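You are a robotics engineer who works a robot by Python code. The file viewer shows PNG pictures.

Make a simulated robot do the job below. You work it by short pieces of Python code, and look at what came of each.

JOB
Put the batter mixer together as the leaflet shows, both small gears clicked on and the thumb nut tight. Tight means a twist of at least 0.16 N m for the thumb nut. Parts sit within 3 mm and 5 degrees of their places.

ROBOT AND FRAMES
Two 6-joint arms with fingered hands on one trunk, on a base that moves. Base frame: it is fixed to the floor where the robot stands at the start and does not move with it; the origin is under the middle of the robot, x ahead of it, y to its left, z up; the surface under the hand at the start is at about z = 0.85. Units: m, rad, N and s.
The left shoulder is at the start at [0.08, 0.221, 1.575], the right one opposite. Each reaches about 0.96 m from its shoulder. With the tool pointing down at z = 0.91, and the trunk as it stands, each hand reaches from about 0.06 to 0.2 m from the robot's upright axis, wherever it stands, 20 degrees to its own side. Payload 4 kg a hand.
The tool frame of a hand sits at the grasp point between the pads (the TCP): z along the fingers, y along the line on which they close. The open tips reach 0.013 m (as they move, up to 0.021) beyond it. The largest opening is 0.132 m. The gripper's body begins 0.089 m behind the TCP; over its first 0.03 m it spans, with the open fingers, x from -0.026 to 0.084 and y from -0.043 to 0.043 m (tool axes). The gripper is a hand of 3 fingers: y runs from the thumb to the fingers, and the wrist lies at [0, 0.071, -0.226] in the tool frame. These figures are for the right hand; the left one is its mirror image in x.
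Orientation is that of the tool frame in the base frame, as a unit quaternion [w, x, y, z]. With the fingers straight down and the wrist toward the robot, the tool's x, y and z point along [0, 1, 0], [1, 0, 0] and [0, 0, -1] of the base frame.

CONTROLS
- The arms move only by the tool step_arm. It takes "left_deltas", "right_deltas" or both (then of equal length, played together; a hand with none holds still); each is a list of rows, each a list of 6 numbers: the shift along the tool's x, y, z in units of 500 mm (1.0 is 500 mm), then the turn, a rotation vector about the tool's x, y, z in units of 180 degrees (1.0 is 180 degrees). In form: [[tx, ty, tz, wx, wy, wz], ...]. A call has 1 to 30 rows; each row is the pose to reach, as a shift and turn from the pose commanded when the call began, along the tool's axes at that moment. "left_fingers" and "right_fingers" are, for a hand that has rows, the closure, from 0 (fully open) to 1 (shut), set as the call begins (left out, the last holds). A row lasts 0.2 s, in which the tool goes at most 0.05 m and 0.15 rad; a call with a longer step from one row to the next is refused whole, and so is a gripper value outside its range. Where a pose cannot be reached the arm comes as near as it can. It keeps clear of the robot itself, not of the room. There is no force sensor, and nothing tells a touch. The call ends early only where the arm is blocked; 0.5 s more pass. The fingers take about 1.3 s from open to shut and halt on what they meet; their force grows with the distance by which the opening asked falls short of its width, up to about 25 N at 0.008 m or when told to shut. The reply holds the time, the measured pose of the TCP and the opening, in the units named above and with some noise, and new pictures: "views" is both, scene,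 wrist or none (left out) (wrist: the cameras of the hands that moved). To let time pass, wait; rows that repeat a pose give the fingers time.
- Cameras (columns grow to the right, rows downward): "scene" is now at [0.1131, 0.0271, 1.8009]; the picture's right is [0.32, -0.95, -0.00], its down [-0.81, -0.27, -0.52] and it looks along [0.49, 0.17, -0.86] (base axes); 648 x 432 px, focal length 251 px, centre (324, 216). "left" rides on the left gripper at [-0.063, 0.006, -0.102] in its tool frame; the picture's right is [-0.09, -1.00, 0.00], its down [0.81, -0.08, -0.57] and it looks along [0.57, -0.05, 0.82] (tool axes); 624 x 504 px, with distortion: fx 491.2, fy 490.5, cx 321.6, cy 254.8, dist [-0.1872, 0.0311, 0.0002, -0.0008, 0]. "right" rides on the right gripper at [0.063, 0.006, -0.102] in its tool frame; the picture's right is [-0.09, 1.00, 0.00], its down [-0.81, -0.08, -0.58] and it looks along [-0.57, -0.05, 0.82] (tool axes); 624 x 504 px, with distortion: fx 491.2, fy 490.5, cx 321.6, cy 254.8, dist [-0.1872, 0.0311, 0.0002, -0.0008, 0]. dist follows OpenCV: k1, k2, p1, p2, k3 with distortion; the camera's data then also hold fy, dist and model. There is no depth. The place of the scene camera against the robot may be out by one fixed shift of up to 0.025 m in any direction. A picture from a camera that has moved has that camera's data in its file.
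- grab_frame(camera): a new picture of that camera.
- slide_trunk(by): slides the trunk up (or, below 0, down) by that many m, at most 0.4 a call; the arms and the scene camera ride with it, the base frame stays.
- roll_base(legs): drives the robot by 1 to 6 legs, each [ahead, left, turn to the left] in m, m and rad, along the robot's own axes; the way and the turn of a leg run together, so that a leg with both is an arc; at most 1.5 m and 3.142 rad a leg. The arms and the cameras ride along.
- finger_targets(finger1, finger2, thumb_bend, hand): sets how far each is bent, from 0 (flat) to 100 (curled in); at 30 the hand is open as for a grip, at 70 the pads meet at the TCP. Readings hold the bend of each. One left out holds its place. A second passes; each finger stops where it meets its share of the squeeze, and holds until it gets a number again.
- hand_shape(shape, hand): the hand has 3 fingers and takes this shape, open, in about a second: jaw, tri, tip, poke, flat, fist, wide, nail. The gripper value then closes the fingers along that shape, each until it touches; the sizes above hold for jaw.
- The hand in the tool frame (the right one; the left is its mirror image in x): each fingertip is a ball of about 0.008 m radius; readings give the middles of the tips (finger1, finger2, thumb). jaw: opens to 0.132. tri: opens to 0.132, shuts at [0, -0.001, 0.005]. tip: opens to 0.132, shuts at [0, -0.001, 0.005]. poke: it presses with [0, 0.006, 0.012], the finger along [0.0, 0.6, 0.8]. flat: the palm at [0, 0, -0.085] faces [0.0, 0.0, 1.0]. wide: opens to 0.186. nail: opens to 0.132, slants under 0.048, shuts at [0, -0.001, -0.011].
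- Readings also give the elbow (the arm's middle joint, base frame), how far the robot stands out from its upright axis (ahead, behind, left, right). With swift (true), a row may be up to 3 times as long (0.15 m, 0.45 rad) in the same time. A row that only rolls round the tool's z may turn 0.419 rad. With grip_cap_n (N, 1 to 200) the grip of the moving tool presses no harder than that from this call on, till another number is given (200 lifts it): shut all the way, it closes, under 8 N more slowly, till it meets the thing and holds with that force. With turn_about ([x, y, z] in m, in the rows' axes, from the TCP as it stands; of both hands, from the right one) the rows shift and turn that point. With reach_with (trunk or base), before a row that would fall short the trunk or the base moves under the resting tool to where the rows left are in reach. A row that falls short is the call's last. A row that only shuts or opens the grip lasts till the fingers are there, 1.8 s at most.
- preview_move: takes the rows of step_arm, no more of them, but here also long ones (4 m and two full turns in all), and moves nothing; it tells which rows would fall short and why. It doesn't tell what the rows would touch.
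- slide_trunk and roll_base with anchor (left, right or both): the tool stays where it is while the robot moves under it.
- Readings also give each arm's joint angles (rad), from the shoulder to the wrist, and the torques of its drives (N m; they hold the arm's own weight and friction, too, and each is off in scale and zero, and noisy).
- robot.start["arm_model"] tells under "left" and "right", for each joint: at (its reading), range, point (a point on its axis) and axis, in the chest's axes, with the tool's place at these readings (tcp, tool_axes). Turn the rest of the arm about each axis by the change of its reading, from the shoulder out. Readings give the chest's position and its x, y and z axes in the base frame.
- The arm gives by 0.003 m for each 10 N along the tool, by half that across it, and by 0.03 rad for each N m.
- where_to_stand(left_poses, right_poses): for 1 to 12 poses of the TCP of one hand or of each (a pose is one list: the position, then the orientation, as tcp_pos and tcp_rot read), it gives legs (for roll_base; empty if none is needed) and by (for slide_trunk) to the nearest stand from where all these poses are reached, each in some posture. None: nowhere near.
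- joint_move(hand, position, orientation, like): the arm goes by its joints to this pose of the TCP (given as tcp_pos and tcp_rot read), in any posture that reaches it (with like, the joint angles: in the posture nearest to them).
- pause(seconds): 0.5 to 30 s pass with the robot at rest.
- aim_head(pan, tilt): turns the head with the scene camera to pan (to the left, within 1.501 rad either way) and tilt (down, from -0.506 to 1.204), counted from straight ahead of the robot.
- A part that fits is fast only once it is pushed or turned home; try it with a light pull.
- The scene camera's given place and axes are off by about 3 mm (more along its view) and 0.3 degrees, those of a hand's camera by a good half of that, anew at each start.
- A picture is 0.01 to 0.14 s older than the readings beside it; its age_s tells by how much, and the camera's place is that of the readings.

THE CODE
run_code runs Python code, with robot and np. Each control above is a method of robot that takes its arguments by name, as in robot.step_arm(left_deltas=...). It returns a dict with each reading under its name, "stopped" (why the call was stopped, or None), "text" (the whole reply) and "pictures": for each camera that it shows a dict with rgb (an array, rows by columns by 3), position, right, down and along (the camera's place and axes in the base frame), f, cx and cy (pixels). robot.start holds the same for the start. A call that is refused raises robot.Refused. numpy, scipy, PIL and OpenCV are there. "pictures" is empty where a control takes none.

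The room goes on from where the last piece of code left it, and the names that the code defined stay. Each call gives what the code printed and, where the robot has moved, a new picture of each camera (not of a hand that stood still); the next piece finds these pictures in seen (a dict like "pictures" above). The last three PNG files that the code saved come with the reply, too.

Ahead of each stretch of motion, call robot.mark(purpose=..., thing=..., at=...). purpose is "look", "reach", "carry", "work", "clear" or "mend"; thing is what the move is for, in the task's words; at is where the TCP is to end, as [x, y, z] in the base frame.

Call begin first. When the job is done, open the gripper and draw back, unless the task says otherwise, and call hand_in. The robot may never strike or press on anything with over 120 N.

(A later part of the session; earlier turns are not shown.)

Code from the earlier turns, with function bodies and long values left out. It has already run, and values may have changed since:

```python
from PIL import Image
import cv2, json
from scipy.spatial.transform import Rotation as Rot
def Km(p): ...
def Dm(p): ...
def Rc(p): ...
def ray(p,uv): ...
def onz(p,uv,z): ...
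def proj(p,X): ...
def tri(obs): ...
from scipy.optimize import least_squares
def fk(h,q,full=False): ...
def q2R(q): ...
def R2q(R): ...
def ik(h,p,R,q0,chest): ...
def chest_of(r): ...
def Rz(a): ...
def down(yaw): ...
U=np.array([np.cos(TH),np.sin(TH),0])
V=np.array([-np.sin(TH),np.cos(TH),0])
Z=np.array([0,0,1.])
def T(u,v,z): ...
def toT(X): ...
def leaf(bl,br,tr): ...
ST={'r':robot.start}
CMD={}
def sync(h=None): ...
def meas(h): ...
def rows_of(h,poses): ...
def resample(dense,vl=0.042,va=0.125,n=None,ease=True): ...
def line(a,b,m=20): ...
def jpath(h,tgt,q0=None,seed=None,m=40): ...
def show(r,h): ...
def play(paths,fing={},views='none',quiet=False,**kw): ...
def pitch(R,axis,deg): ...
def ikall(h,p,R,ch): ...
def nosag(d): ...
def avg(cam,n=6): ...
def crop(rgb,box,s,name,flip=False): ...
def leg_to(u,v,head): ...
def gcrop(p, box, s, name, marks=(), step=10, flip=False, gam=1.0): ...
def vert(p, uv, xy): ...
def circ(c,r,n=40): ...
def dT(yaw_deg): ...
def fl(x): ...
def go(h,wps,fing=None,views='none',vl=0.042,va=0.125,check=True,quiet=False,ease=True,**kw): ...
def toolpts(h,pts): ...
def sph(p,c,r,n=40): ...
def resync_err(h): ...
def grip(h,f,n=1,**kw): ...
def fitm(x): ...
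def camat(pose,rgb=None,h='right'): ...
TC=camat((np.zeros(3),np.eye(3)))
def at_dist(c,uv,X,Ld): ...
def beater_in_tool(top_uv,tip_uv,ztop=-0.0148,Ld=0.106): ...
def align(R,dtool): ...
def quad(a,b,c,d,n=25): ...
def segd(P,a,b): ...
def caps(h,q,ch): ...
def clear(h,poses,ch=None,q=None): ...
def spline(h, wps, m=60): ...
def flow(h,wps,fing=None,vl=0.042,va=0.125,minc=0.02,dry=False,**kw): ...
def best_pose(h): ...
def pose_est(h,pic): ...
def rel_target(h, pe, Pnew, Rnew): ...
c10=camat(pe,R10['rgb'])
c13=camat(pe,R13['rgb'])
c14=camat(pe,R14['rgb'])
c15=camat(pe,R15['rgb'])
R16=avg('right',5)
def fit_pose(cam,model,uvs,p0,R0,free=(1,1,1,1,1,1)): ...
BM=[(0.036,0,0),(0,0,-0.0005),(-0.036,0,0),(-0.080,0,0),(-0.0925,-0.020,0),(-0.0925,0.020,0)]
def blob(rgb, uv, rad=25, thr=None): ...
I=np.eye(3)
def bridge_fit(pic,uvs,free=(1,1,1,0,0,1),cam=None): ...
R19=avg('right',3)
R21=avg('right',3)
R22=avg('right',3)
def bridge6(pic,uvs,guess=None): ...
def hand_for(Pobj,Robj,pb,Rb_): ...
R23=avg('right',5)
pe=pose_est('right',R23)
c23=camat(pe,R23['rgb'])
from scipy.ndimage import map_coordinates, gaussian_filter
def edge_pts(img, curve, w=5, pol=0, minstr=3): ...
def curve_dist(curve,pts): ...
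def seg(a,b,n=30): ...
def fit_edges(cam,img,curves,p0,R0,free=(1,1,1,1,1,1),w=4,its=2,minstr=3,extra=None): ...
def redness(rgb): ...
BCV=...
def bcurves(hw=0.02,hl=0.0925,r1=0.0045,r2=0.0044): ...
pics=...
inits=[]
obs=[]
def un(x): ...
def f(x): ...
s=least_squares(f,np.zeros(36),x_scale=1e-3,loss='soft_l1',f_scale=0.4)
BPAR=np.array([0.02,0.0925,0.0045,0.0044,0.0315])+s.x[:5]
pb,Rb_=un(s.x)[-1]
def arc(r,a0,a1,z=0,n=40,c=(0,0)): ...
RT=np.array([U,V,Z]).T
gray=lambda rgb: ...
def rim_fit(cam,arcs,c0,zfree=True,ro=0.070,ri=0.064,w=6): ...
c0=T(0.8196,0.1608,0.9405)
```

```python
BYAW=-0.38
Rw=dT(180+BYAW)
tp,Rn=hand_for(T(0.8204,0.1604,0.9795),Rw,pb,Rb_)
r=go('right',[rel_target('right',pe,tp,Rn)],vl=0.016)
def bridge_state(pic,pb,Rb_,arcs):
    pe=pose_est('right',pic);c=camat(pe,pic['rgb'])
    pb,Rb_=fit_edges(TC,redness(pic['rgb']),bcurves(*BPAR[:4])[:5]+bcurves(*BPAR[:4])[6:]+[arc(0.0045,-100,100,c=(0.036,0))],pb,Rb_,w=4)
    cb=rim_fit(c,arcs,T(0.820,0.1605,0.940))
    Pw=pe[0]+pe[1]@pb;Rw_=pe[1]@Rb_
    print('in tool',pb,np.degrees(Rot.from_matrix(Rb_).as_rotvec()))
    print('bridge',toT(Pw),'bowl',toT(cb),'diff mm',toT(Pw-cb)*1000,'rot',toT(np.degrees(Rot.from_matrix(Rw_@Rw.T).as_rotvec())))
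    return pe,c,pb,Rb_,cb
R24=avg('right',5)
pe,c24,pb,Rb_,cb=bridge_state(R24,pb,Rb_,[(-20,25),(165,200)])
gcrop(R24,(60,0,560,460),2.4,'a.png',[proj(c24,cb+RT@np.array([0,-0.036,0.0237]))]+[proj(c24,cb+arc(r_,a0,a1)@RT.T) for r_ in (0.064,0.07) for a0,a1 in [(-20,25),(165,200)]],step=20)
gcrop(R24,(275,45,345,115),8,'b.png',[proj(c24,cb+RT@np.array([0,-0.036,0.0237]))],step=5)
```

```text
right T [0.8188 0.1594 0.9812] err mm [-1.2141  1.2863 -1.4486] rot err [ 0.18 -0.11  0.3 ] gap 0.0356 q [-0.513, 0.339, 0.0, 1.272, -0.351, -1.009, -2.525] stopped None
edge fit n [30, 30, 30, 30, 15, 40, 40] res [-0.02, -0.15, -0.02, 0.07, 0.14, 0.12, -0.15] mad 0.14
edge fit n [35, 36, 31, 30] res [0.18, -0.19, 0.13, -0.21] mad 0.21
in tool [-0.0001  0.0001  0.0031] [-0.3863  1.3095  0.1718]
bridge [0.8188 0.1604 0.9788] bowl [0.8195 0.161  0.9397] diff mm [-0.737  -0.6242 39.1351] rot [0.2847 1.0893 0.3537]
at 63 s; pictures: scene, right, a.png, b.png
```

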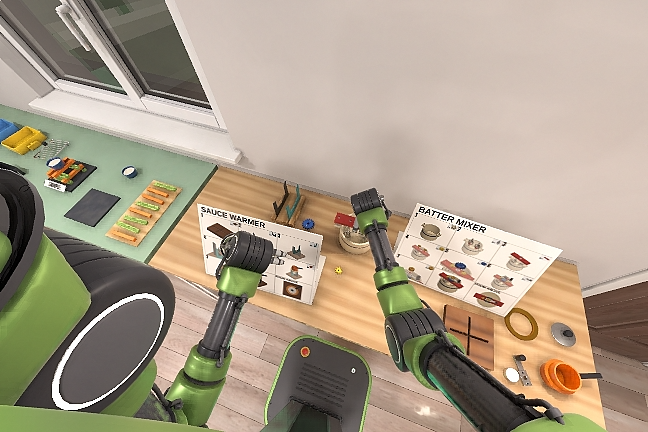

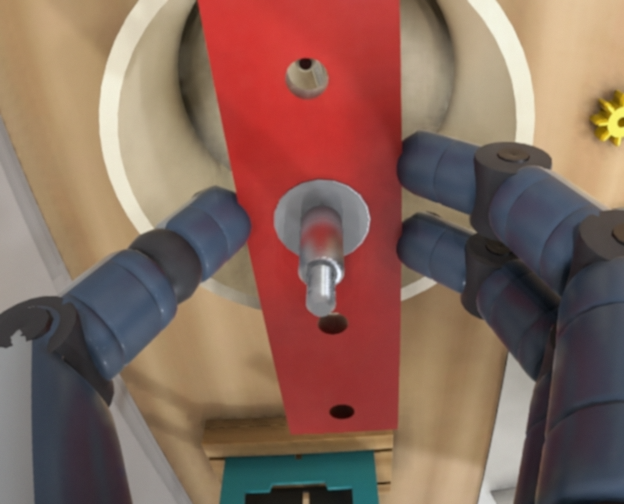

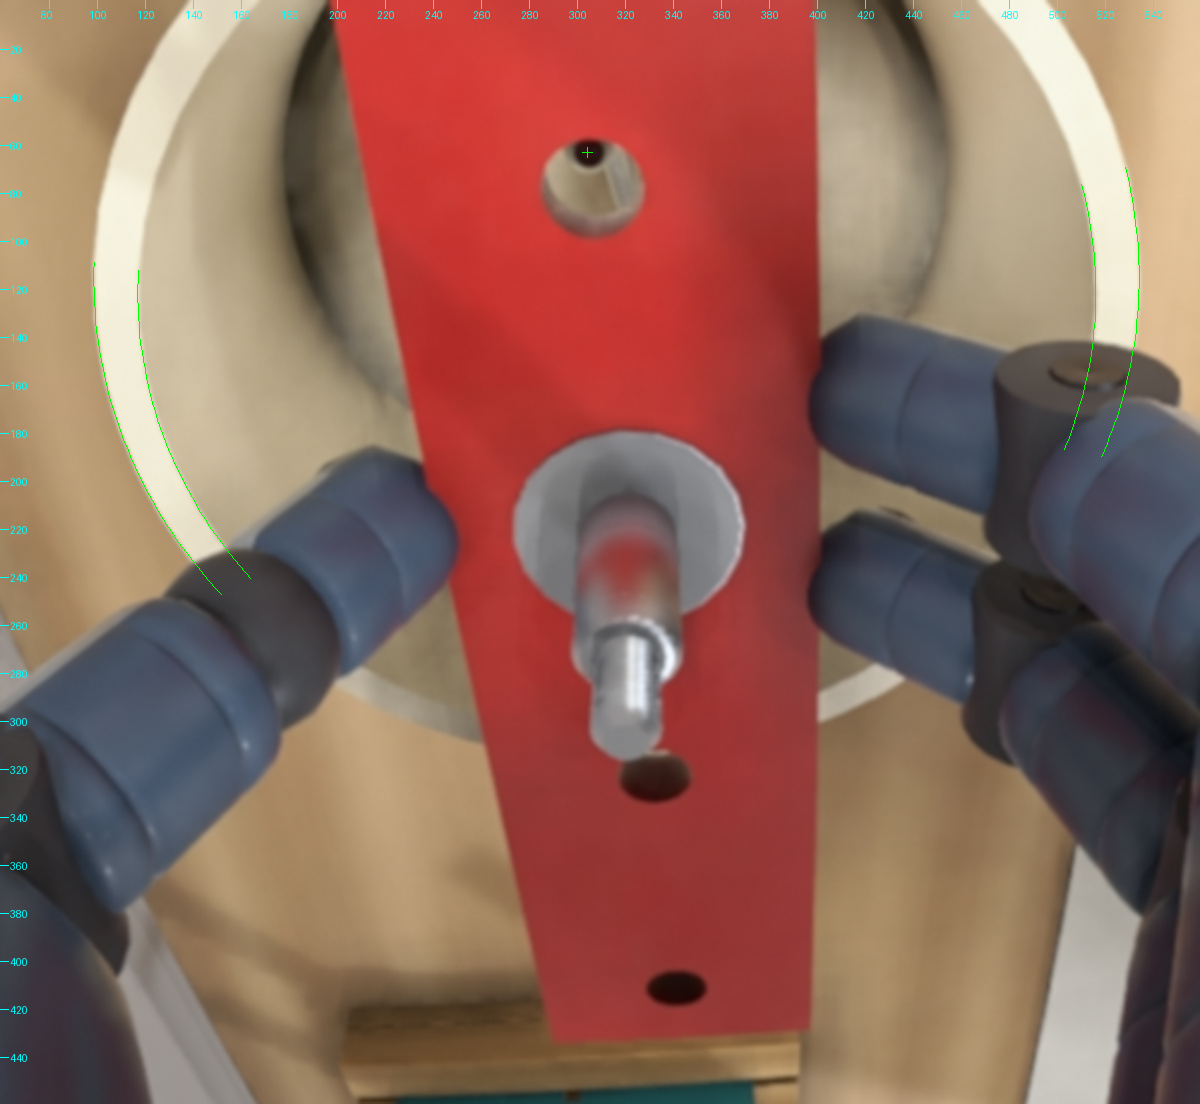

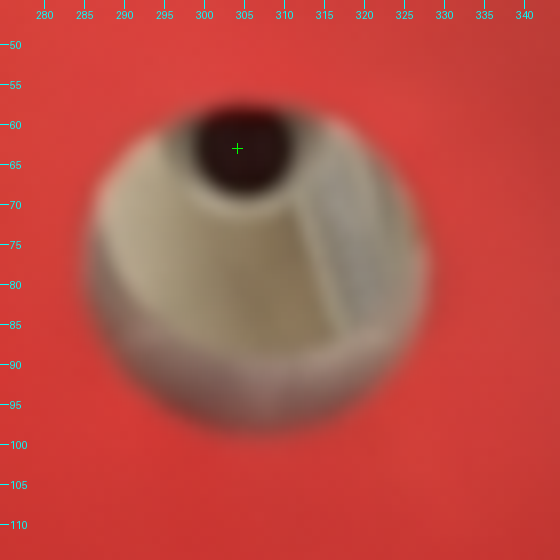

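```python
tp,Rn=hand_for(cb+Z*0.0385,dT(180+BYAW+0.1),pb,Rb_)
w1=rel_target('right',pe,tp,Rn)
P=[(w1[0]-Z*z,w1[1]) for z in (0,0.002,0.006,0.010,0.013,0.016,0.019,0.022,0.025,0.0265)]
r=play({'right':P});print(r['right_joint torques'],r['right_fingertips'])
R25=avg('right',5)
pe,c25,pb2,Rb2,cb=bridge_state(R25,pb,Rb_,[(-25,10),(160,180)])
gcrop(R25,(60,0,560,460),2.4,'a.png',step=20)
```

```text
right T [0.8196 0.1603 0.9553] err mm [-1.0925  1.5024 -0.2165] rot err [-0.28 -0.04  0.14] gap 0.0353 q [-0.52, 0.346, 0.0, 1.18, -0.403, -0.927, -2.464] stopped None
[-0.87, 16.46, -1.53, 8.21, -0.46, 0.69, -0.15] [[0.0119, 0.026, 0.0051], [-0.0123, 0.0254, 0.005], [0.0004, -0.0261, 0.0036]]
edge fit n [30, 30, 30, 30, 15, 40, 40] res [-0.1, -0.04, 0.0, 0.06, -0.01, -0.32, -0.08] mad 0.14
edge fit n [40, 40, 24, 0] res [0.24, -0.24, -0.24] mad 0.29
in tool [-0.0002  0.0002  0.0029] [-0.3784  1.0653  0.2183]
bridge [0.8201 0.1608 0.952 ] bowl [0.8208 0.1619 0.9387] diff mm [-0.6144 -1.0721 13.2921] rot [-0.0134  0.1679 -0.1327]
at 65 s; pictures: scene, right, a.png
```

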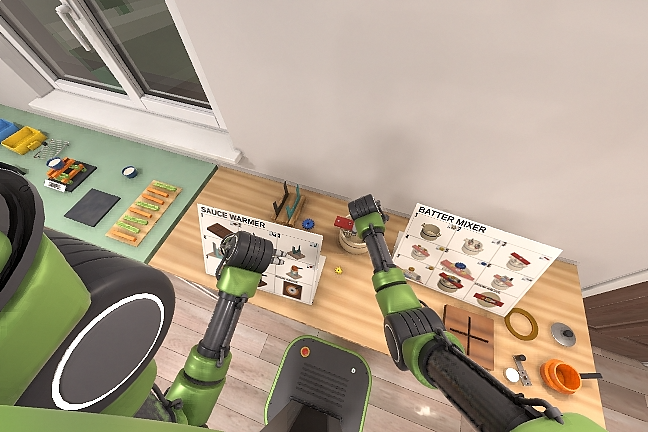

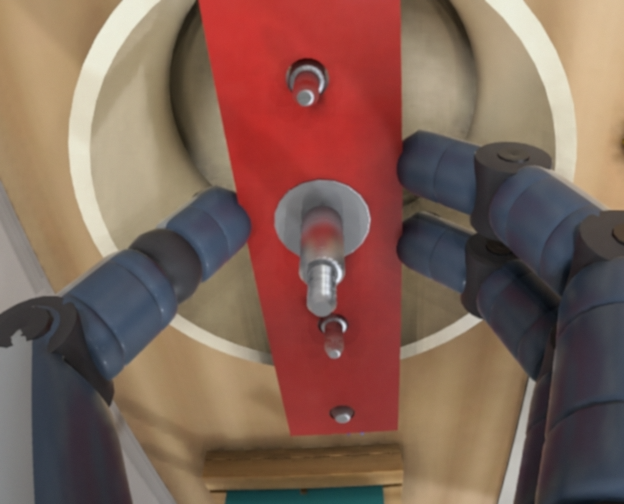

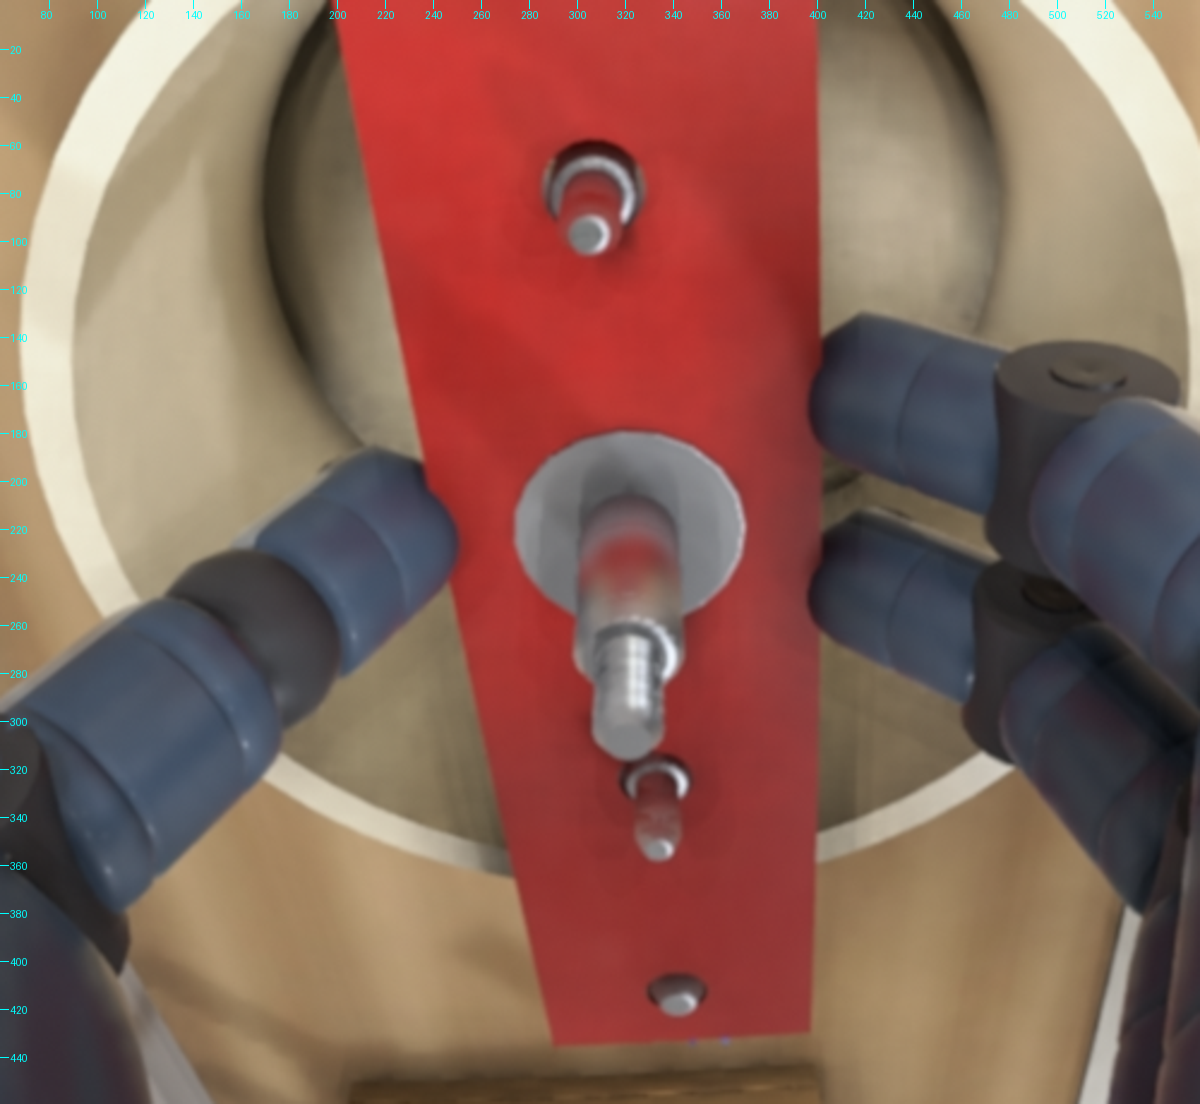

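```python
p0,R0=CMD['right']
robot.mark(purpose='clear',thing='red bridge',at=fl(p0+Z*0.09-U*0.04))
P=[(p0+Z*z-U*u,R0) for z,u in ((0,0),(0,0),(0.002,0),(0.01,0),(0.025,0),(0.045,0.003),(0.065,0.015),(0.075,0.033),(0.077,0.04))]
r=play({'right':P},{'right':0.58})
R26=avg('right',6);pe=pose_est('right',R26);c26=camat(pe,R26['rgb'])
gcrop(R26,(130,0,400,400),3,'a.png',step=20)
```

```text
right T [0.7807 0.1594 1.0323] err mm [ 0.0293  0.5753 -0.2165] rot err [-0.18 -0.1   0.14] gap 0.0543 q [-0.562, 0.243, 0.0, 1.548, -0.372, -1.189, -2.536] stopped None
at 68 s; pictures: scene, right, a.png
```

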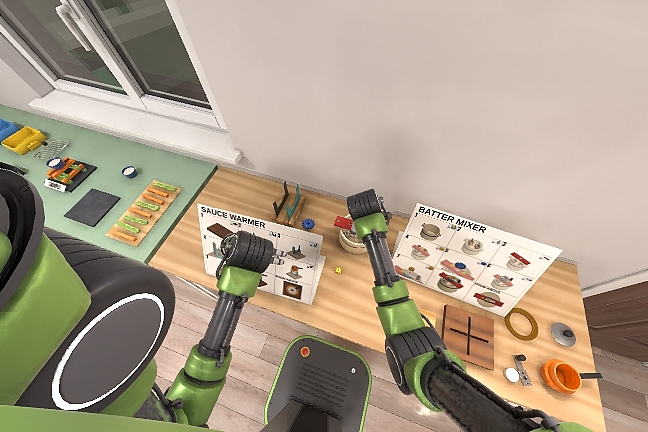

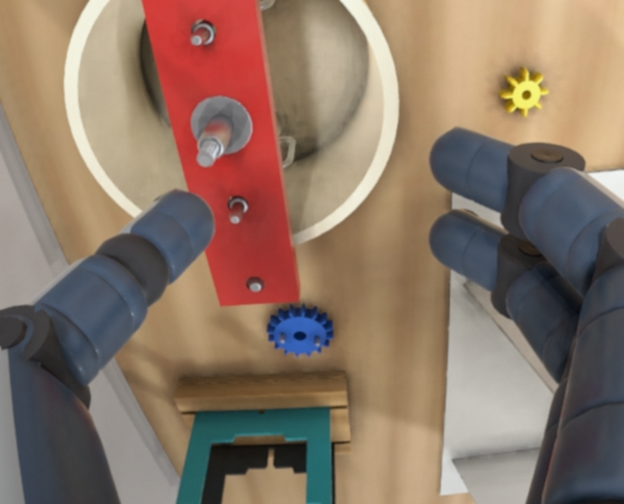

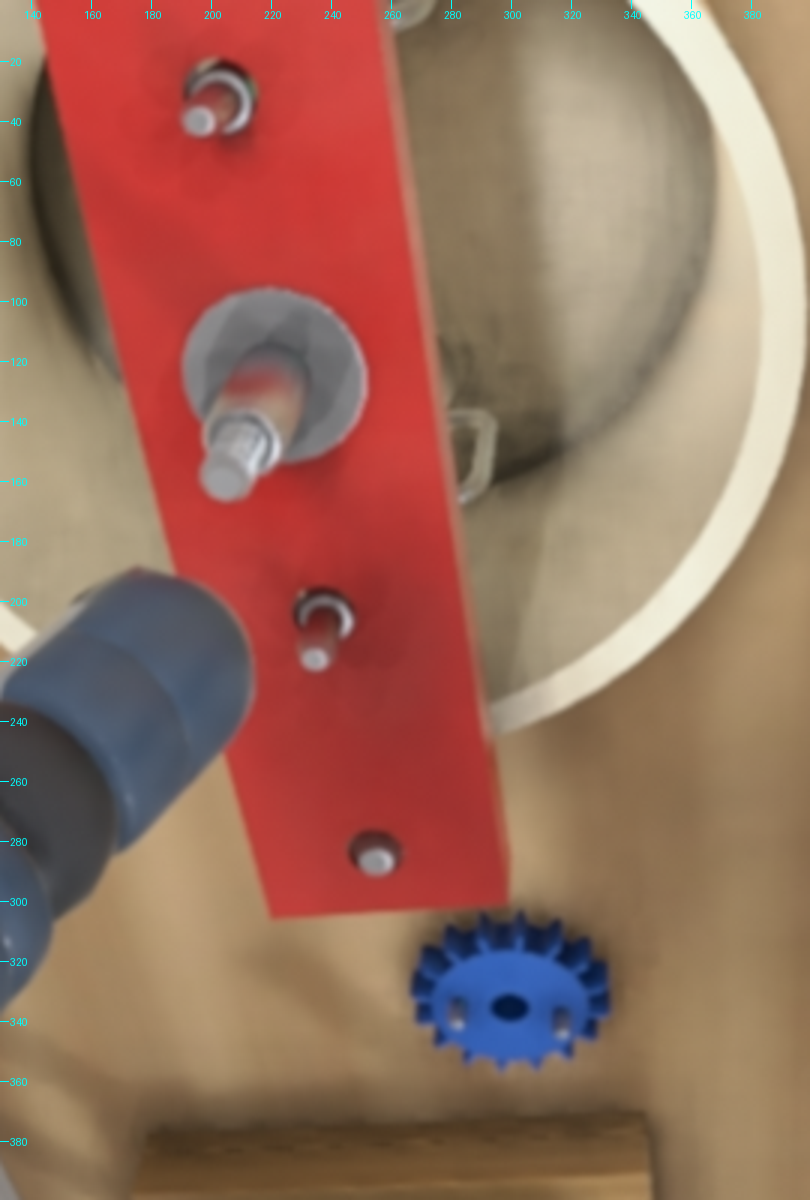

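```python
def topview(cam,c,half,name=None,res=0.0001,R=None,marks=(),gam=1.0,ret=False):
    # picture up = +u, picture left = +v (as the robot sees the table)
    R=RT if R is None else R
    n=int(2*half/res); g=(np.arange(n)-(n-1)/2)*res; A,B=np.meshgrid(-g,-g,indexing='ij')
    X=np.array(c)+A.reshape(-1,1)*R[:,0]+B.reshape(-1,1)*R[:,1]
    cc=(X-cam['position'])@Rc(cam); x=cc[:,0]/cc[:,2];y=cc[:,1]/cc[:,2];k=Dm(cam);r2=x*x+y*y;f=1+k[0]*r2+k[1]*r2*r2
    xd=x*f+2*k[2]*x*y+k[3]*(r2+2*x*x);yd=y*f+k[2]*(r2+2*y*y)+2*k[3]*x*y
    mx=(xd*cam['f']+cam['cx']).reshape(n,n).astype(np.float32);my=(yd*cam.get('fy',cam['f'])+cam['cy']).reshape(n,n).astype(np.float32)
    im=cv2.remap(cam['rgb'],mx,my,cv2.INTER_CUBIC)
    if gam!=1: im=(255*(im/255.)**gam).astype(np.uint8)
    im=np.ascontiguousarray(im)
    for m in marks:
        m=(np.atleast_2d(m)-np.array(c))@R; px=np.c_[(n-1)/2-m[:,1]/res,(n-1)/2-m[:,0]/res]
        if len(px)==1: cv2.drawMarker(im,tuple(int(round(a)) for a in px[0]),(0,255,0),cv2.MARKER_CROSS,10)
        else: cv2.polylines(im,[np.round(px*16).astype(np.int32)],False,(0,255,0),1,cv2.LINE_AA,4)
    if name: Image.fromarray(im).save(name)
    return im
cb=rim_fit(c26,[(-30,30),(125,220)],T(0.820,0.1605,0.940));print('bowl',toT(cb))
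print('post base',toT(onz(c26,(220.7,124.5),0.9525)),'stubs',toT(onz(c26,(195.3,39.7),0.964)),toT(onz(c26,(234.3,219),0.964)))
bg=onz(c26,(299.3,335),0.8605);print('blue',toT(bg)); g2=onz(c26,(527,95),0.8605);print('gear2',toT(g2),toT(onz(c23,(565.5,110.5),0.8605)))
a=topview(c26,bg,0.035,marks=[bg,circ(bg,0.027),circ(bg,0.020)],gam=0.7)
b=topview(c23,onz(c23,(565.5,110.5),0.8605),0.035,marks=[circ(onz(c23,(565.5,110.5),0.8605),0.015)])
Image.fromarray(np.hstack([a,b])).save('a.png')
```

```text
edge fit n [40, 40, 37, 38] res [0.16, -0.16, 0.2, -0.22] mad 0.18
bowl [0.8196 0.1608 0.9405]
post base [0.8199 0.1601 0.9525] stubs [0.8196 0.1247 0.964 ] [0.8198 0.1966 0.964 ]
blue [0.8188 0.3692 0.8605]
gear2 [0.6636 0.1899 0.8605] [0.6646 0.1891 0.8605]
at 68 s; pictures: a.png
```

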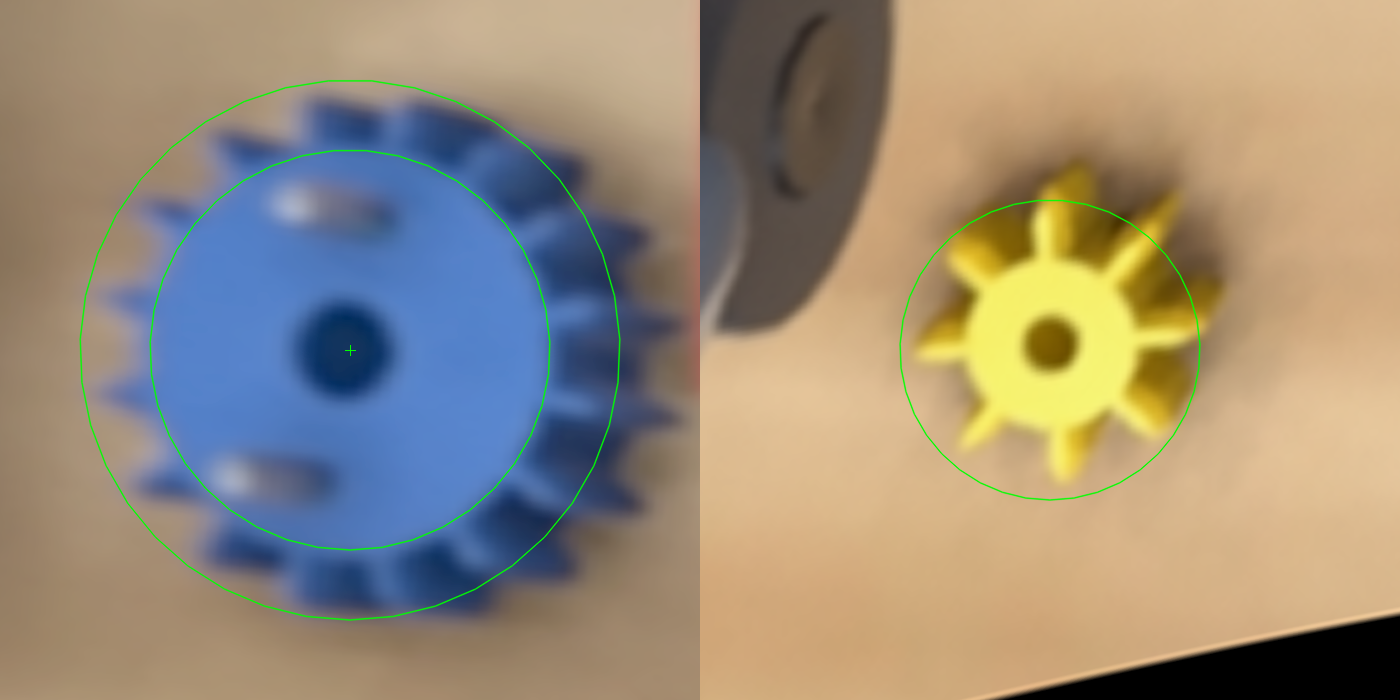

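```python
g2=T(0.664,0.1895,0.8605)
ch=chest_of(ST['r'])
for yaw in (198,202,206):
    print(yaw,[ik('right',np.r_[g2[:2],z],dT(yaw),ST['r']['right_joint angles'],ch) for z in (0.86,0.9,1.0)])
Rg=dT(204)
tp=np.r_[g2[:2],0.895]
robot.mark(purpose='reach',thing='first small gear',at=fl(np.r_[g2[:2],0.86]))
r=robot.hand_shape(shape='nail',hand='right');ST['r']=r;print(r['right_fingertips'],r['right_bend'])
p0,R0=CMD['right']
wps=[(T(0.69,0.16,1.03),dT(188)),(T(0.664,0.175,0.97),Rg),(tp,Rg)]
r=flow('right',wps,fing=0.70,vl=0.03,minc=0.012)
if r:
    print(r['right_fingertips'],r['right_bend'])
    R27=avg('right',5);pe=pose_est('right',R27);c27=camat(pe,R27['rgb'])
    gcrop(R27,(150,60,500,330),3.5,'a.png',[sph(TC,c,0.008) for c in r['right_fingertips']],step=20,gam=0.7)
```

```text
198 [(array([-0.7373,  0.0797,  0.    ,  1.2466, -0.4121, -0.718 , -2.49  ]), np.float64(3.6562041301559016e-10)), (array([-0.7371,  0.0459,  0.    ,  1.4081, -0.3628, -0.8363, -2.5589]), np.float64(3.2947354153009825e-12)), (array([-0.7368,  0.0247,  0.    ,  1.725 , -0.2973, -1.1163, -2.6747]), np.float64(6.469247772258137e-09))]
202 [(array([-0.7255,  0.0743,  0.    ,  1.253 , -0.3445, -0.6897, -2.6042]), np.float64(1.1291475514935754e-10)), (array([-0.7254,  0.0408,  0.    ,  1.414 , -0.3009, -0.8106, -2.6637]), np.float64(1.223611859212406e-13)), (array([-0.725 ,  0.0199,  0.    ,  1.7305, -0.2438, -1.0954, -2.7613]), np.float64(1.000278222396638e-11))]
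206 [(array([-0.7134,  0.0701,  0.    ,  1.2581, -0.2696, -0.6663, -2.7256]), np.float64(4.272630546956006e-09)), (array([-0.7132,  0.0367,  0.    ,  1.4187, -0.2339, -0.7895, -2.7734]), np.float64(5.445459308307439e-08)), (array([-0.7129,  0.016 ,  0.    ,  1.7349, -0.1875, -1.0785, -2.8504]), np.float64(8.252918896273802e-12))]
[[0.0122, 0.0726, 0.0059], [-0.012, 0.0725, 0.0058], [0.0004, -0.0731, 0.0056]] [31.0, 31.0, 30.0]
clearance {'sauce': (0.029, 'palm', 8), 'mixer': (0.09, 'cam', 0)} ik err 0.0 q end [-0.72  0.04  0.    1.4  -0.27 -0.78 -2.71]
right T [0.6641 0.1901 0.8933] err mm [ 0.1441  0.5623 -1.7   ] rot err [-0.4  -0.09  0.09] gap 0.0396 q [-0.726, 0.037, 0.0, 1.407, -0.279, -0.794, -2.707] stopped None
[[0.0121, 0.0284, -0.0102], [-0.0128, 0.0285, -0.0111], [0.0, -0.0287, -0.0112]] [62.0, 62.0, 48.0]
at 72 s; pictures: scene, right, a.png
```

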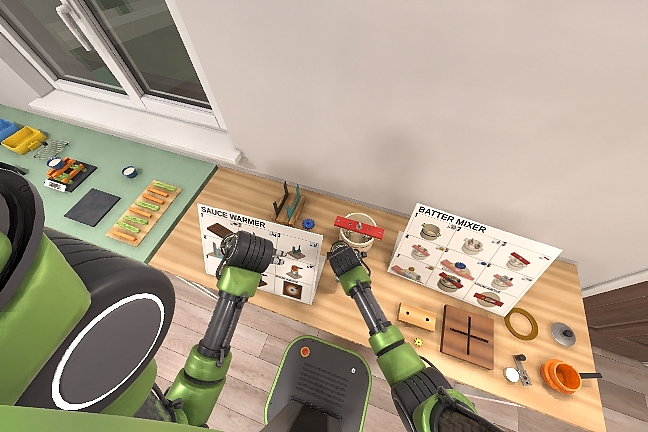

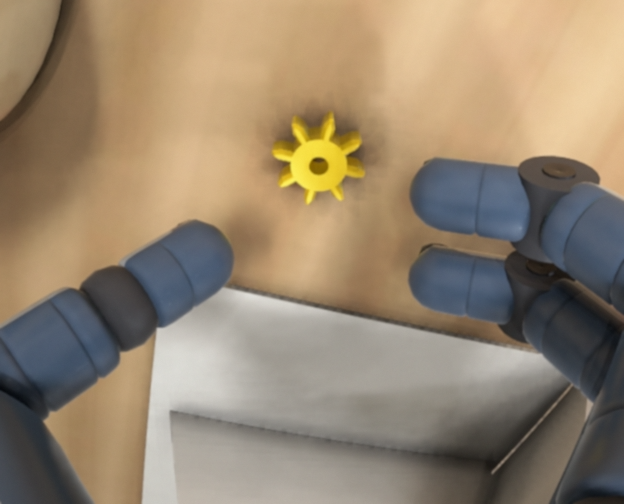

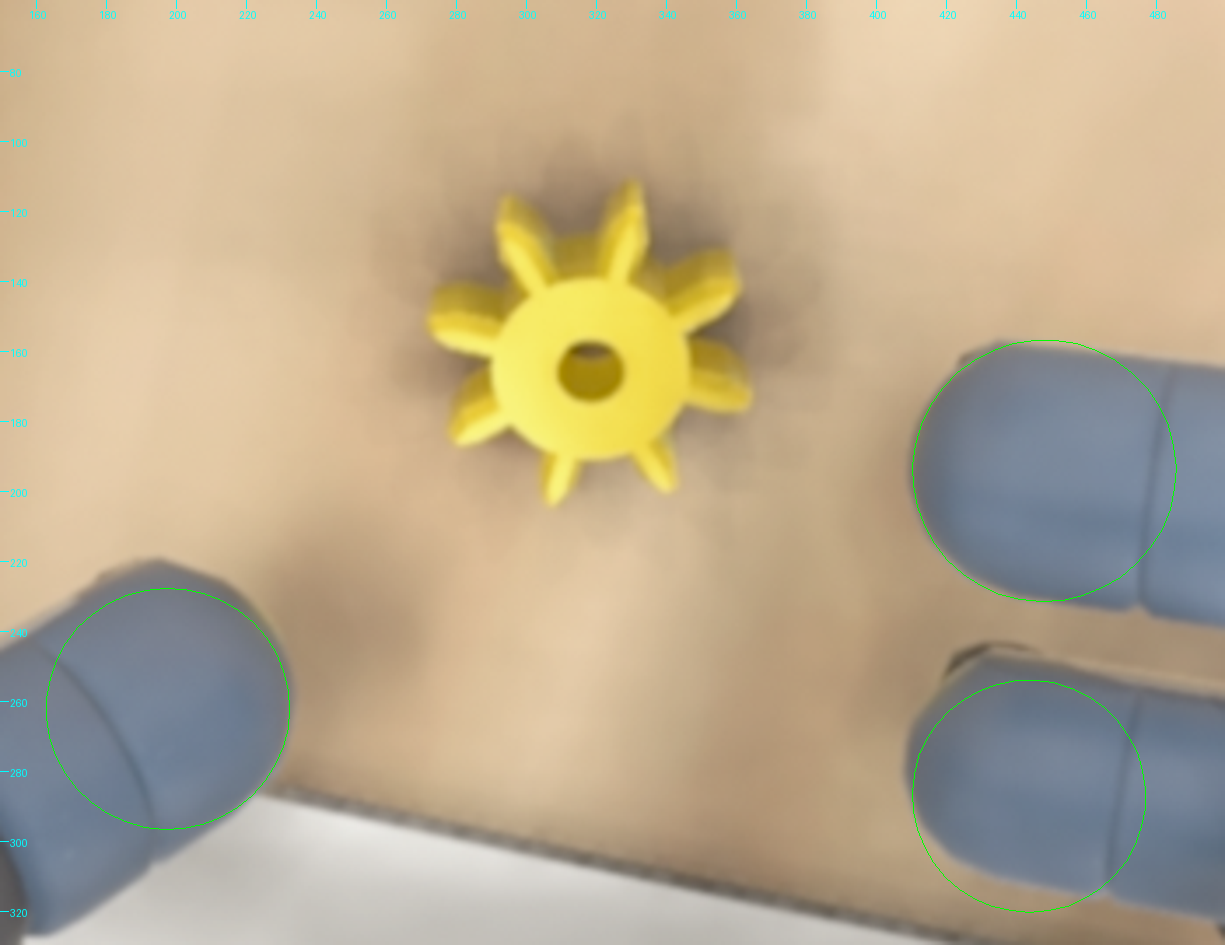

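```python
X,e=tri([(c27,(318.3,165.6)),(c23,(565.5,110.5)),(c26,(526.7,94.7))]);print('gear top',toT(X),e)
g2=onz(c27,(318.3,165.6),0.8605);print(toT(g2))
tips=[(305,193),(307,203.5),(342,200),(364,175),(361,144),(330.5,116),(293,121),(272,153),(278.5,185)][1:]
def phase(cam,uvs,c,n):
    an=[np.arctan2(*(toT(onz(cam,q,c[2])-c)[[1,0]])) for q in uvs]; return np.degrees(np.angle(np.mean(np.exp(1j*n*np.array(an))))/n),[round(float(np.linalg.norm(onz(cam,q,c[2])-c)),4) for q in uvs]
print(phase(c27,tips,g2,8))
tq0=np.array(r['right_joint torques'])
tg=rel_target('right',pe,np.r_[g2[:2],0.8487],dT(204))
r=go('right',[tg],vl=0.014);print(tq0,r['right_joint torques'],r['right_fingertips'])
R28=avg('right',3)
gcrop(R28,(150,130,500,400),3.5,'a.png',[sph(TC,c,0.008) for c in r['right_fingertips']],step=20,gam=0.7)
```

```text
gear top [0.665  0.1887 0.8618] [array([0.4, 1.4]), array([0.5, 0.3]), array([-0.9, -0.8])]
[0.6651 0.1889 0.8605]
(np.float64(3.557559875157867), [0.0135, 0.0139, 0.0143, 0.0144, 0.016, 0.0158, 0.0144, 0.0139])
right T [0.6632 0.1888 0.8503] err mm [-1.8478  0.2796  0.3953] rot err [-0.1  -0.06  0.24] gap 0.0395 q [-0.721, 0.068, 0.0, 1.234, -0.319, -0.646, -2.648] stopped None
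[-1.25  9.81 -1.74  7.46 -0.24  0.63 -0.09] [-0.62, 9.93, -1.73, 7.52, -0.19, 0.59, -0.14] [[0.0121, 0.0284, -0.0102], [-0.0128, 0.0285, -0.0111], [0.0, -0.0287, -0.0112]]
at 73 s; pictures: scene, right, a.png
```

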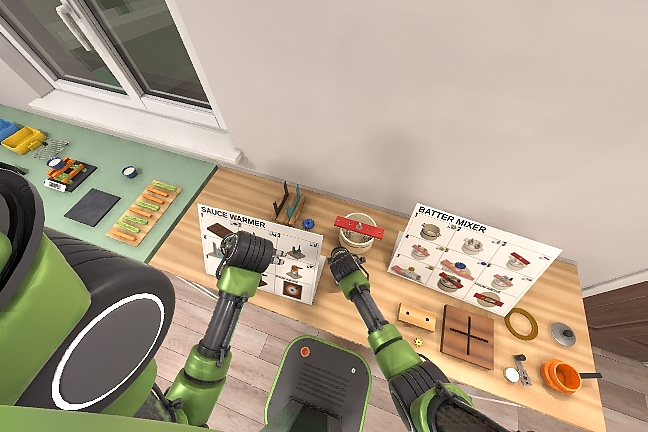

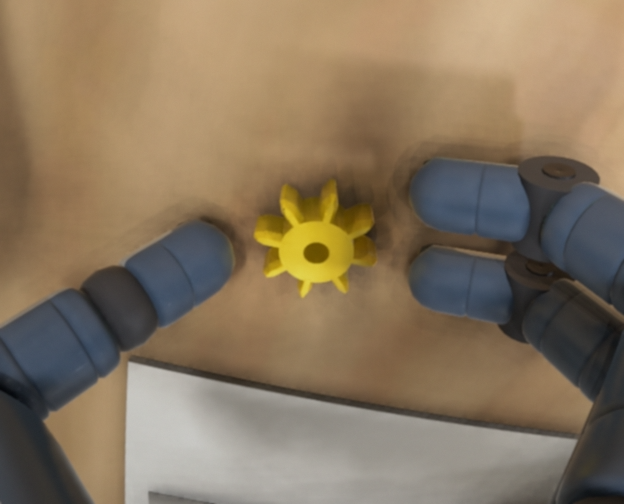

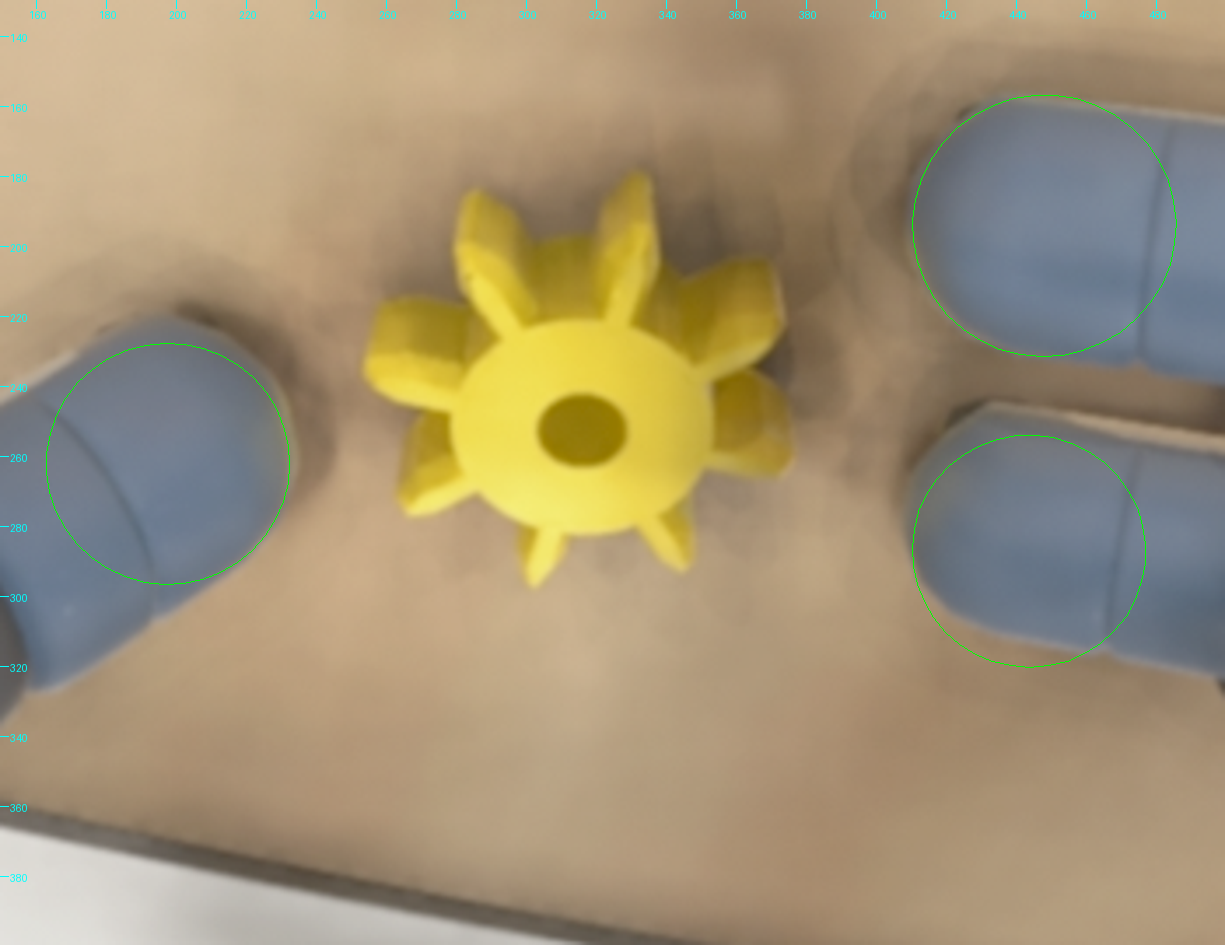

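```python
p0,R0=CMD['right']
r=play({'right':[(p0-Z*0.002+R0@np.array([0,-0.0005,0]),R0)]});print(r['right_joint torques'])
Rt=avg('right',2)
r=grip('right',1.0,n=9,grip_cap_n=5);print(r['right_fingertips'],r['right_bend'],r['right_joint torques'],r['time_s'])
R29=avg('right',3)
gcrop(Rt,(150,130,500,400),2.5,'b.png',step=20,gam=0.7)
gcrop(R29,(150,130,500,400),3.5,'a.png',[sph(TC,c,0.008) for c in r['right_fingertips']],step=20,gam=0.7)
```

```text
right T [0.6646 0.189  0.8489] err mm [-0.9263  0.2499  0.9926] rot err [ 0.01 -0.1   0.14] gap 0.0393 q [-0.719, 0.072, 0.0, 1.225, -0.323, -0.639, -2.644] stopped None
[-1.03, 9.47, -1.95, 6.33, -0.15, 0.55, -0.07]
right T [0.6647 0.1892 0.8486] err mm [-0.7559  0.3946  0.6926] rot err [ 0.01 -0.1   0.24] gap 0.0202 q [-0.719, 0.072, 0.0, 1.223, -0.323, -0.637, -2.646] stopped None
[[0.0118, 0.0172, -0.011], [-0.0108, 0.0169, -0.0105], [0.0, -0.0192, -0.0123]] [71.0, 70.0, 48.0] [-0.89, 8.44, -1.68, 6.18, -0.11, 0.23, -0.19] 76.2
at 76 s; pictures: scene, right, b.png, a.png
```

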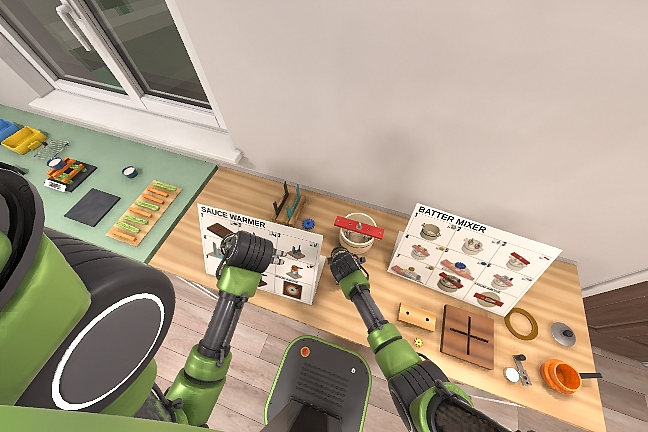

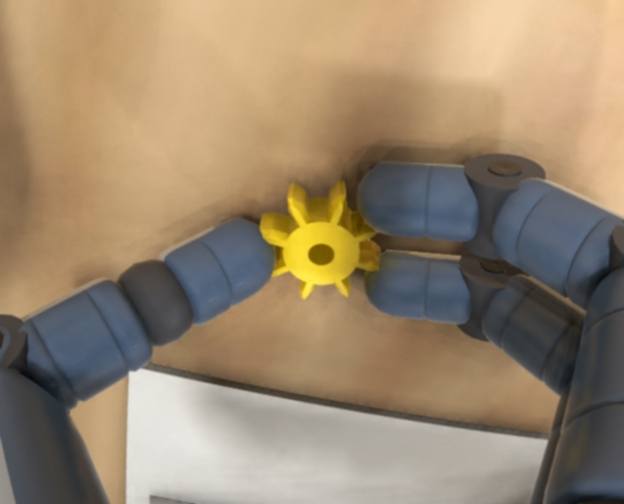

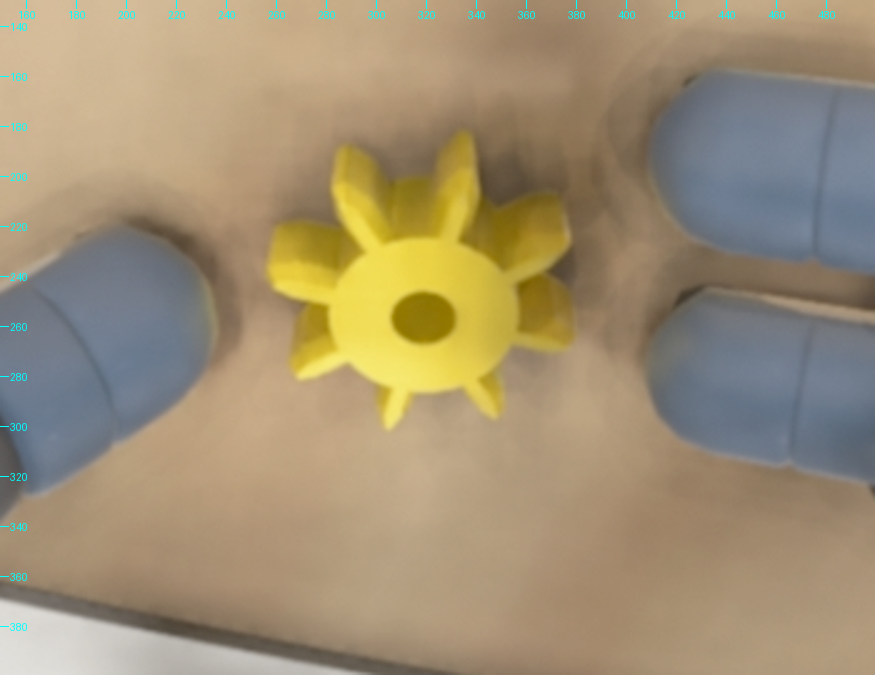

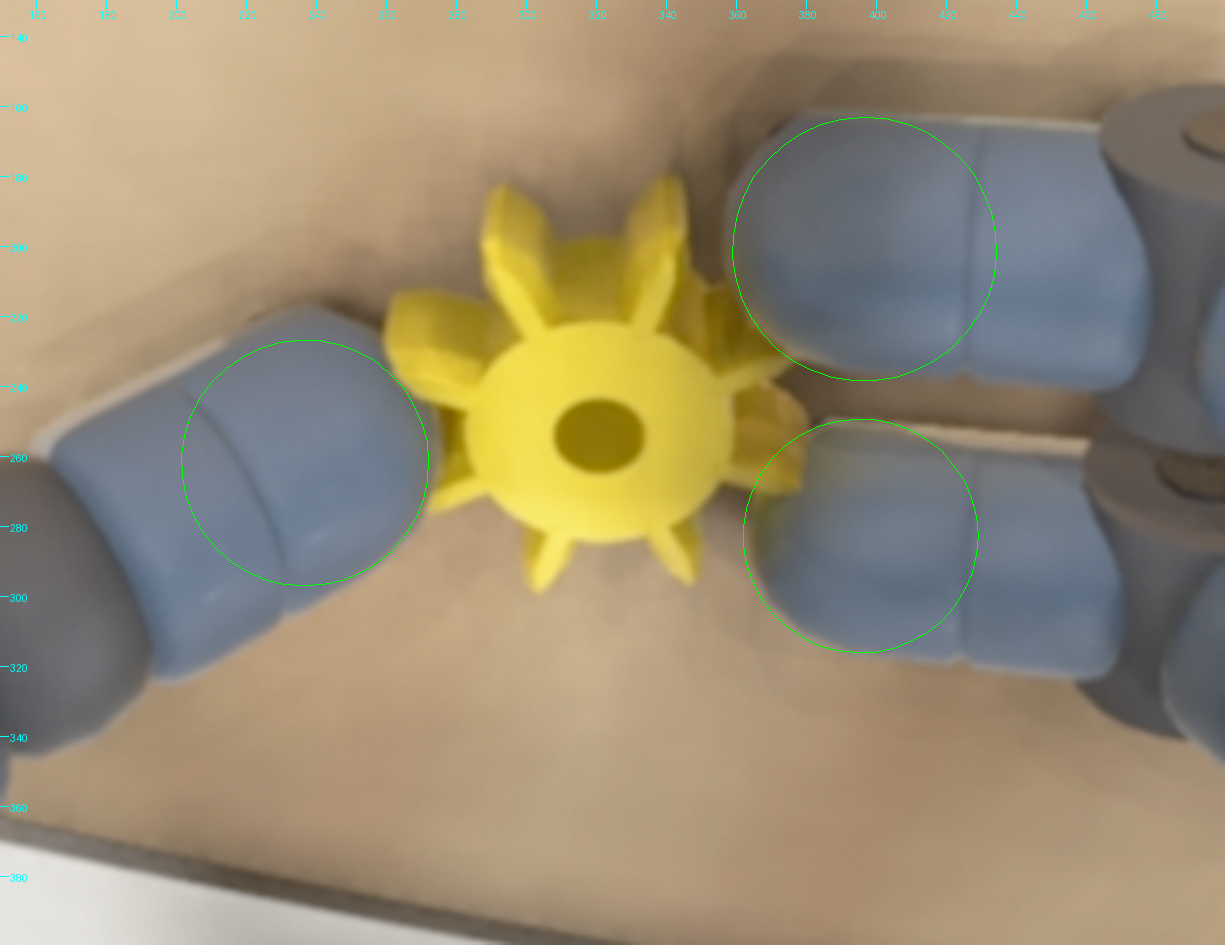

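```python
robot.mark(purpose='carry',thing='first small gear',at=fl(T(0.82,0.197,0.952)))
p0,R0=CMD['right']
r=play({'right':[(p0+Z*z,R0) for z in (0.003,0.008,0.016,0.024)]});print(r['right_fingertips'],r['right_bend'])
R30=avg('right',3)
gcrop(R30,(220,150,440,350),5,'a.png',step=10,gam=0.7)
```

```text
right T [0.6642 0.1889 0.8694] err mm [-1.2807  0.1836 -2.5074] rot err [-0.1  -0.06  0.24] gap 0.0198 q [-0.719, 0.045, 0.0, 1.323, -0.293, -0.709, -2.681] stopped None
[[0.0118, 0.0172, -0.011], [-0.0108, 0.0169, -0.0105], [0.0, -0.0192, -0.0123]] [71.0, 70.0, 48.0]
at 78 s; pictures: scene, right, a.png
```

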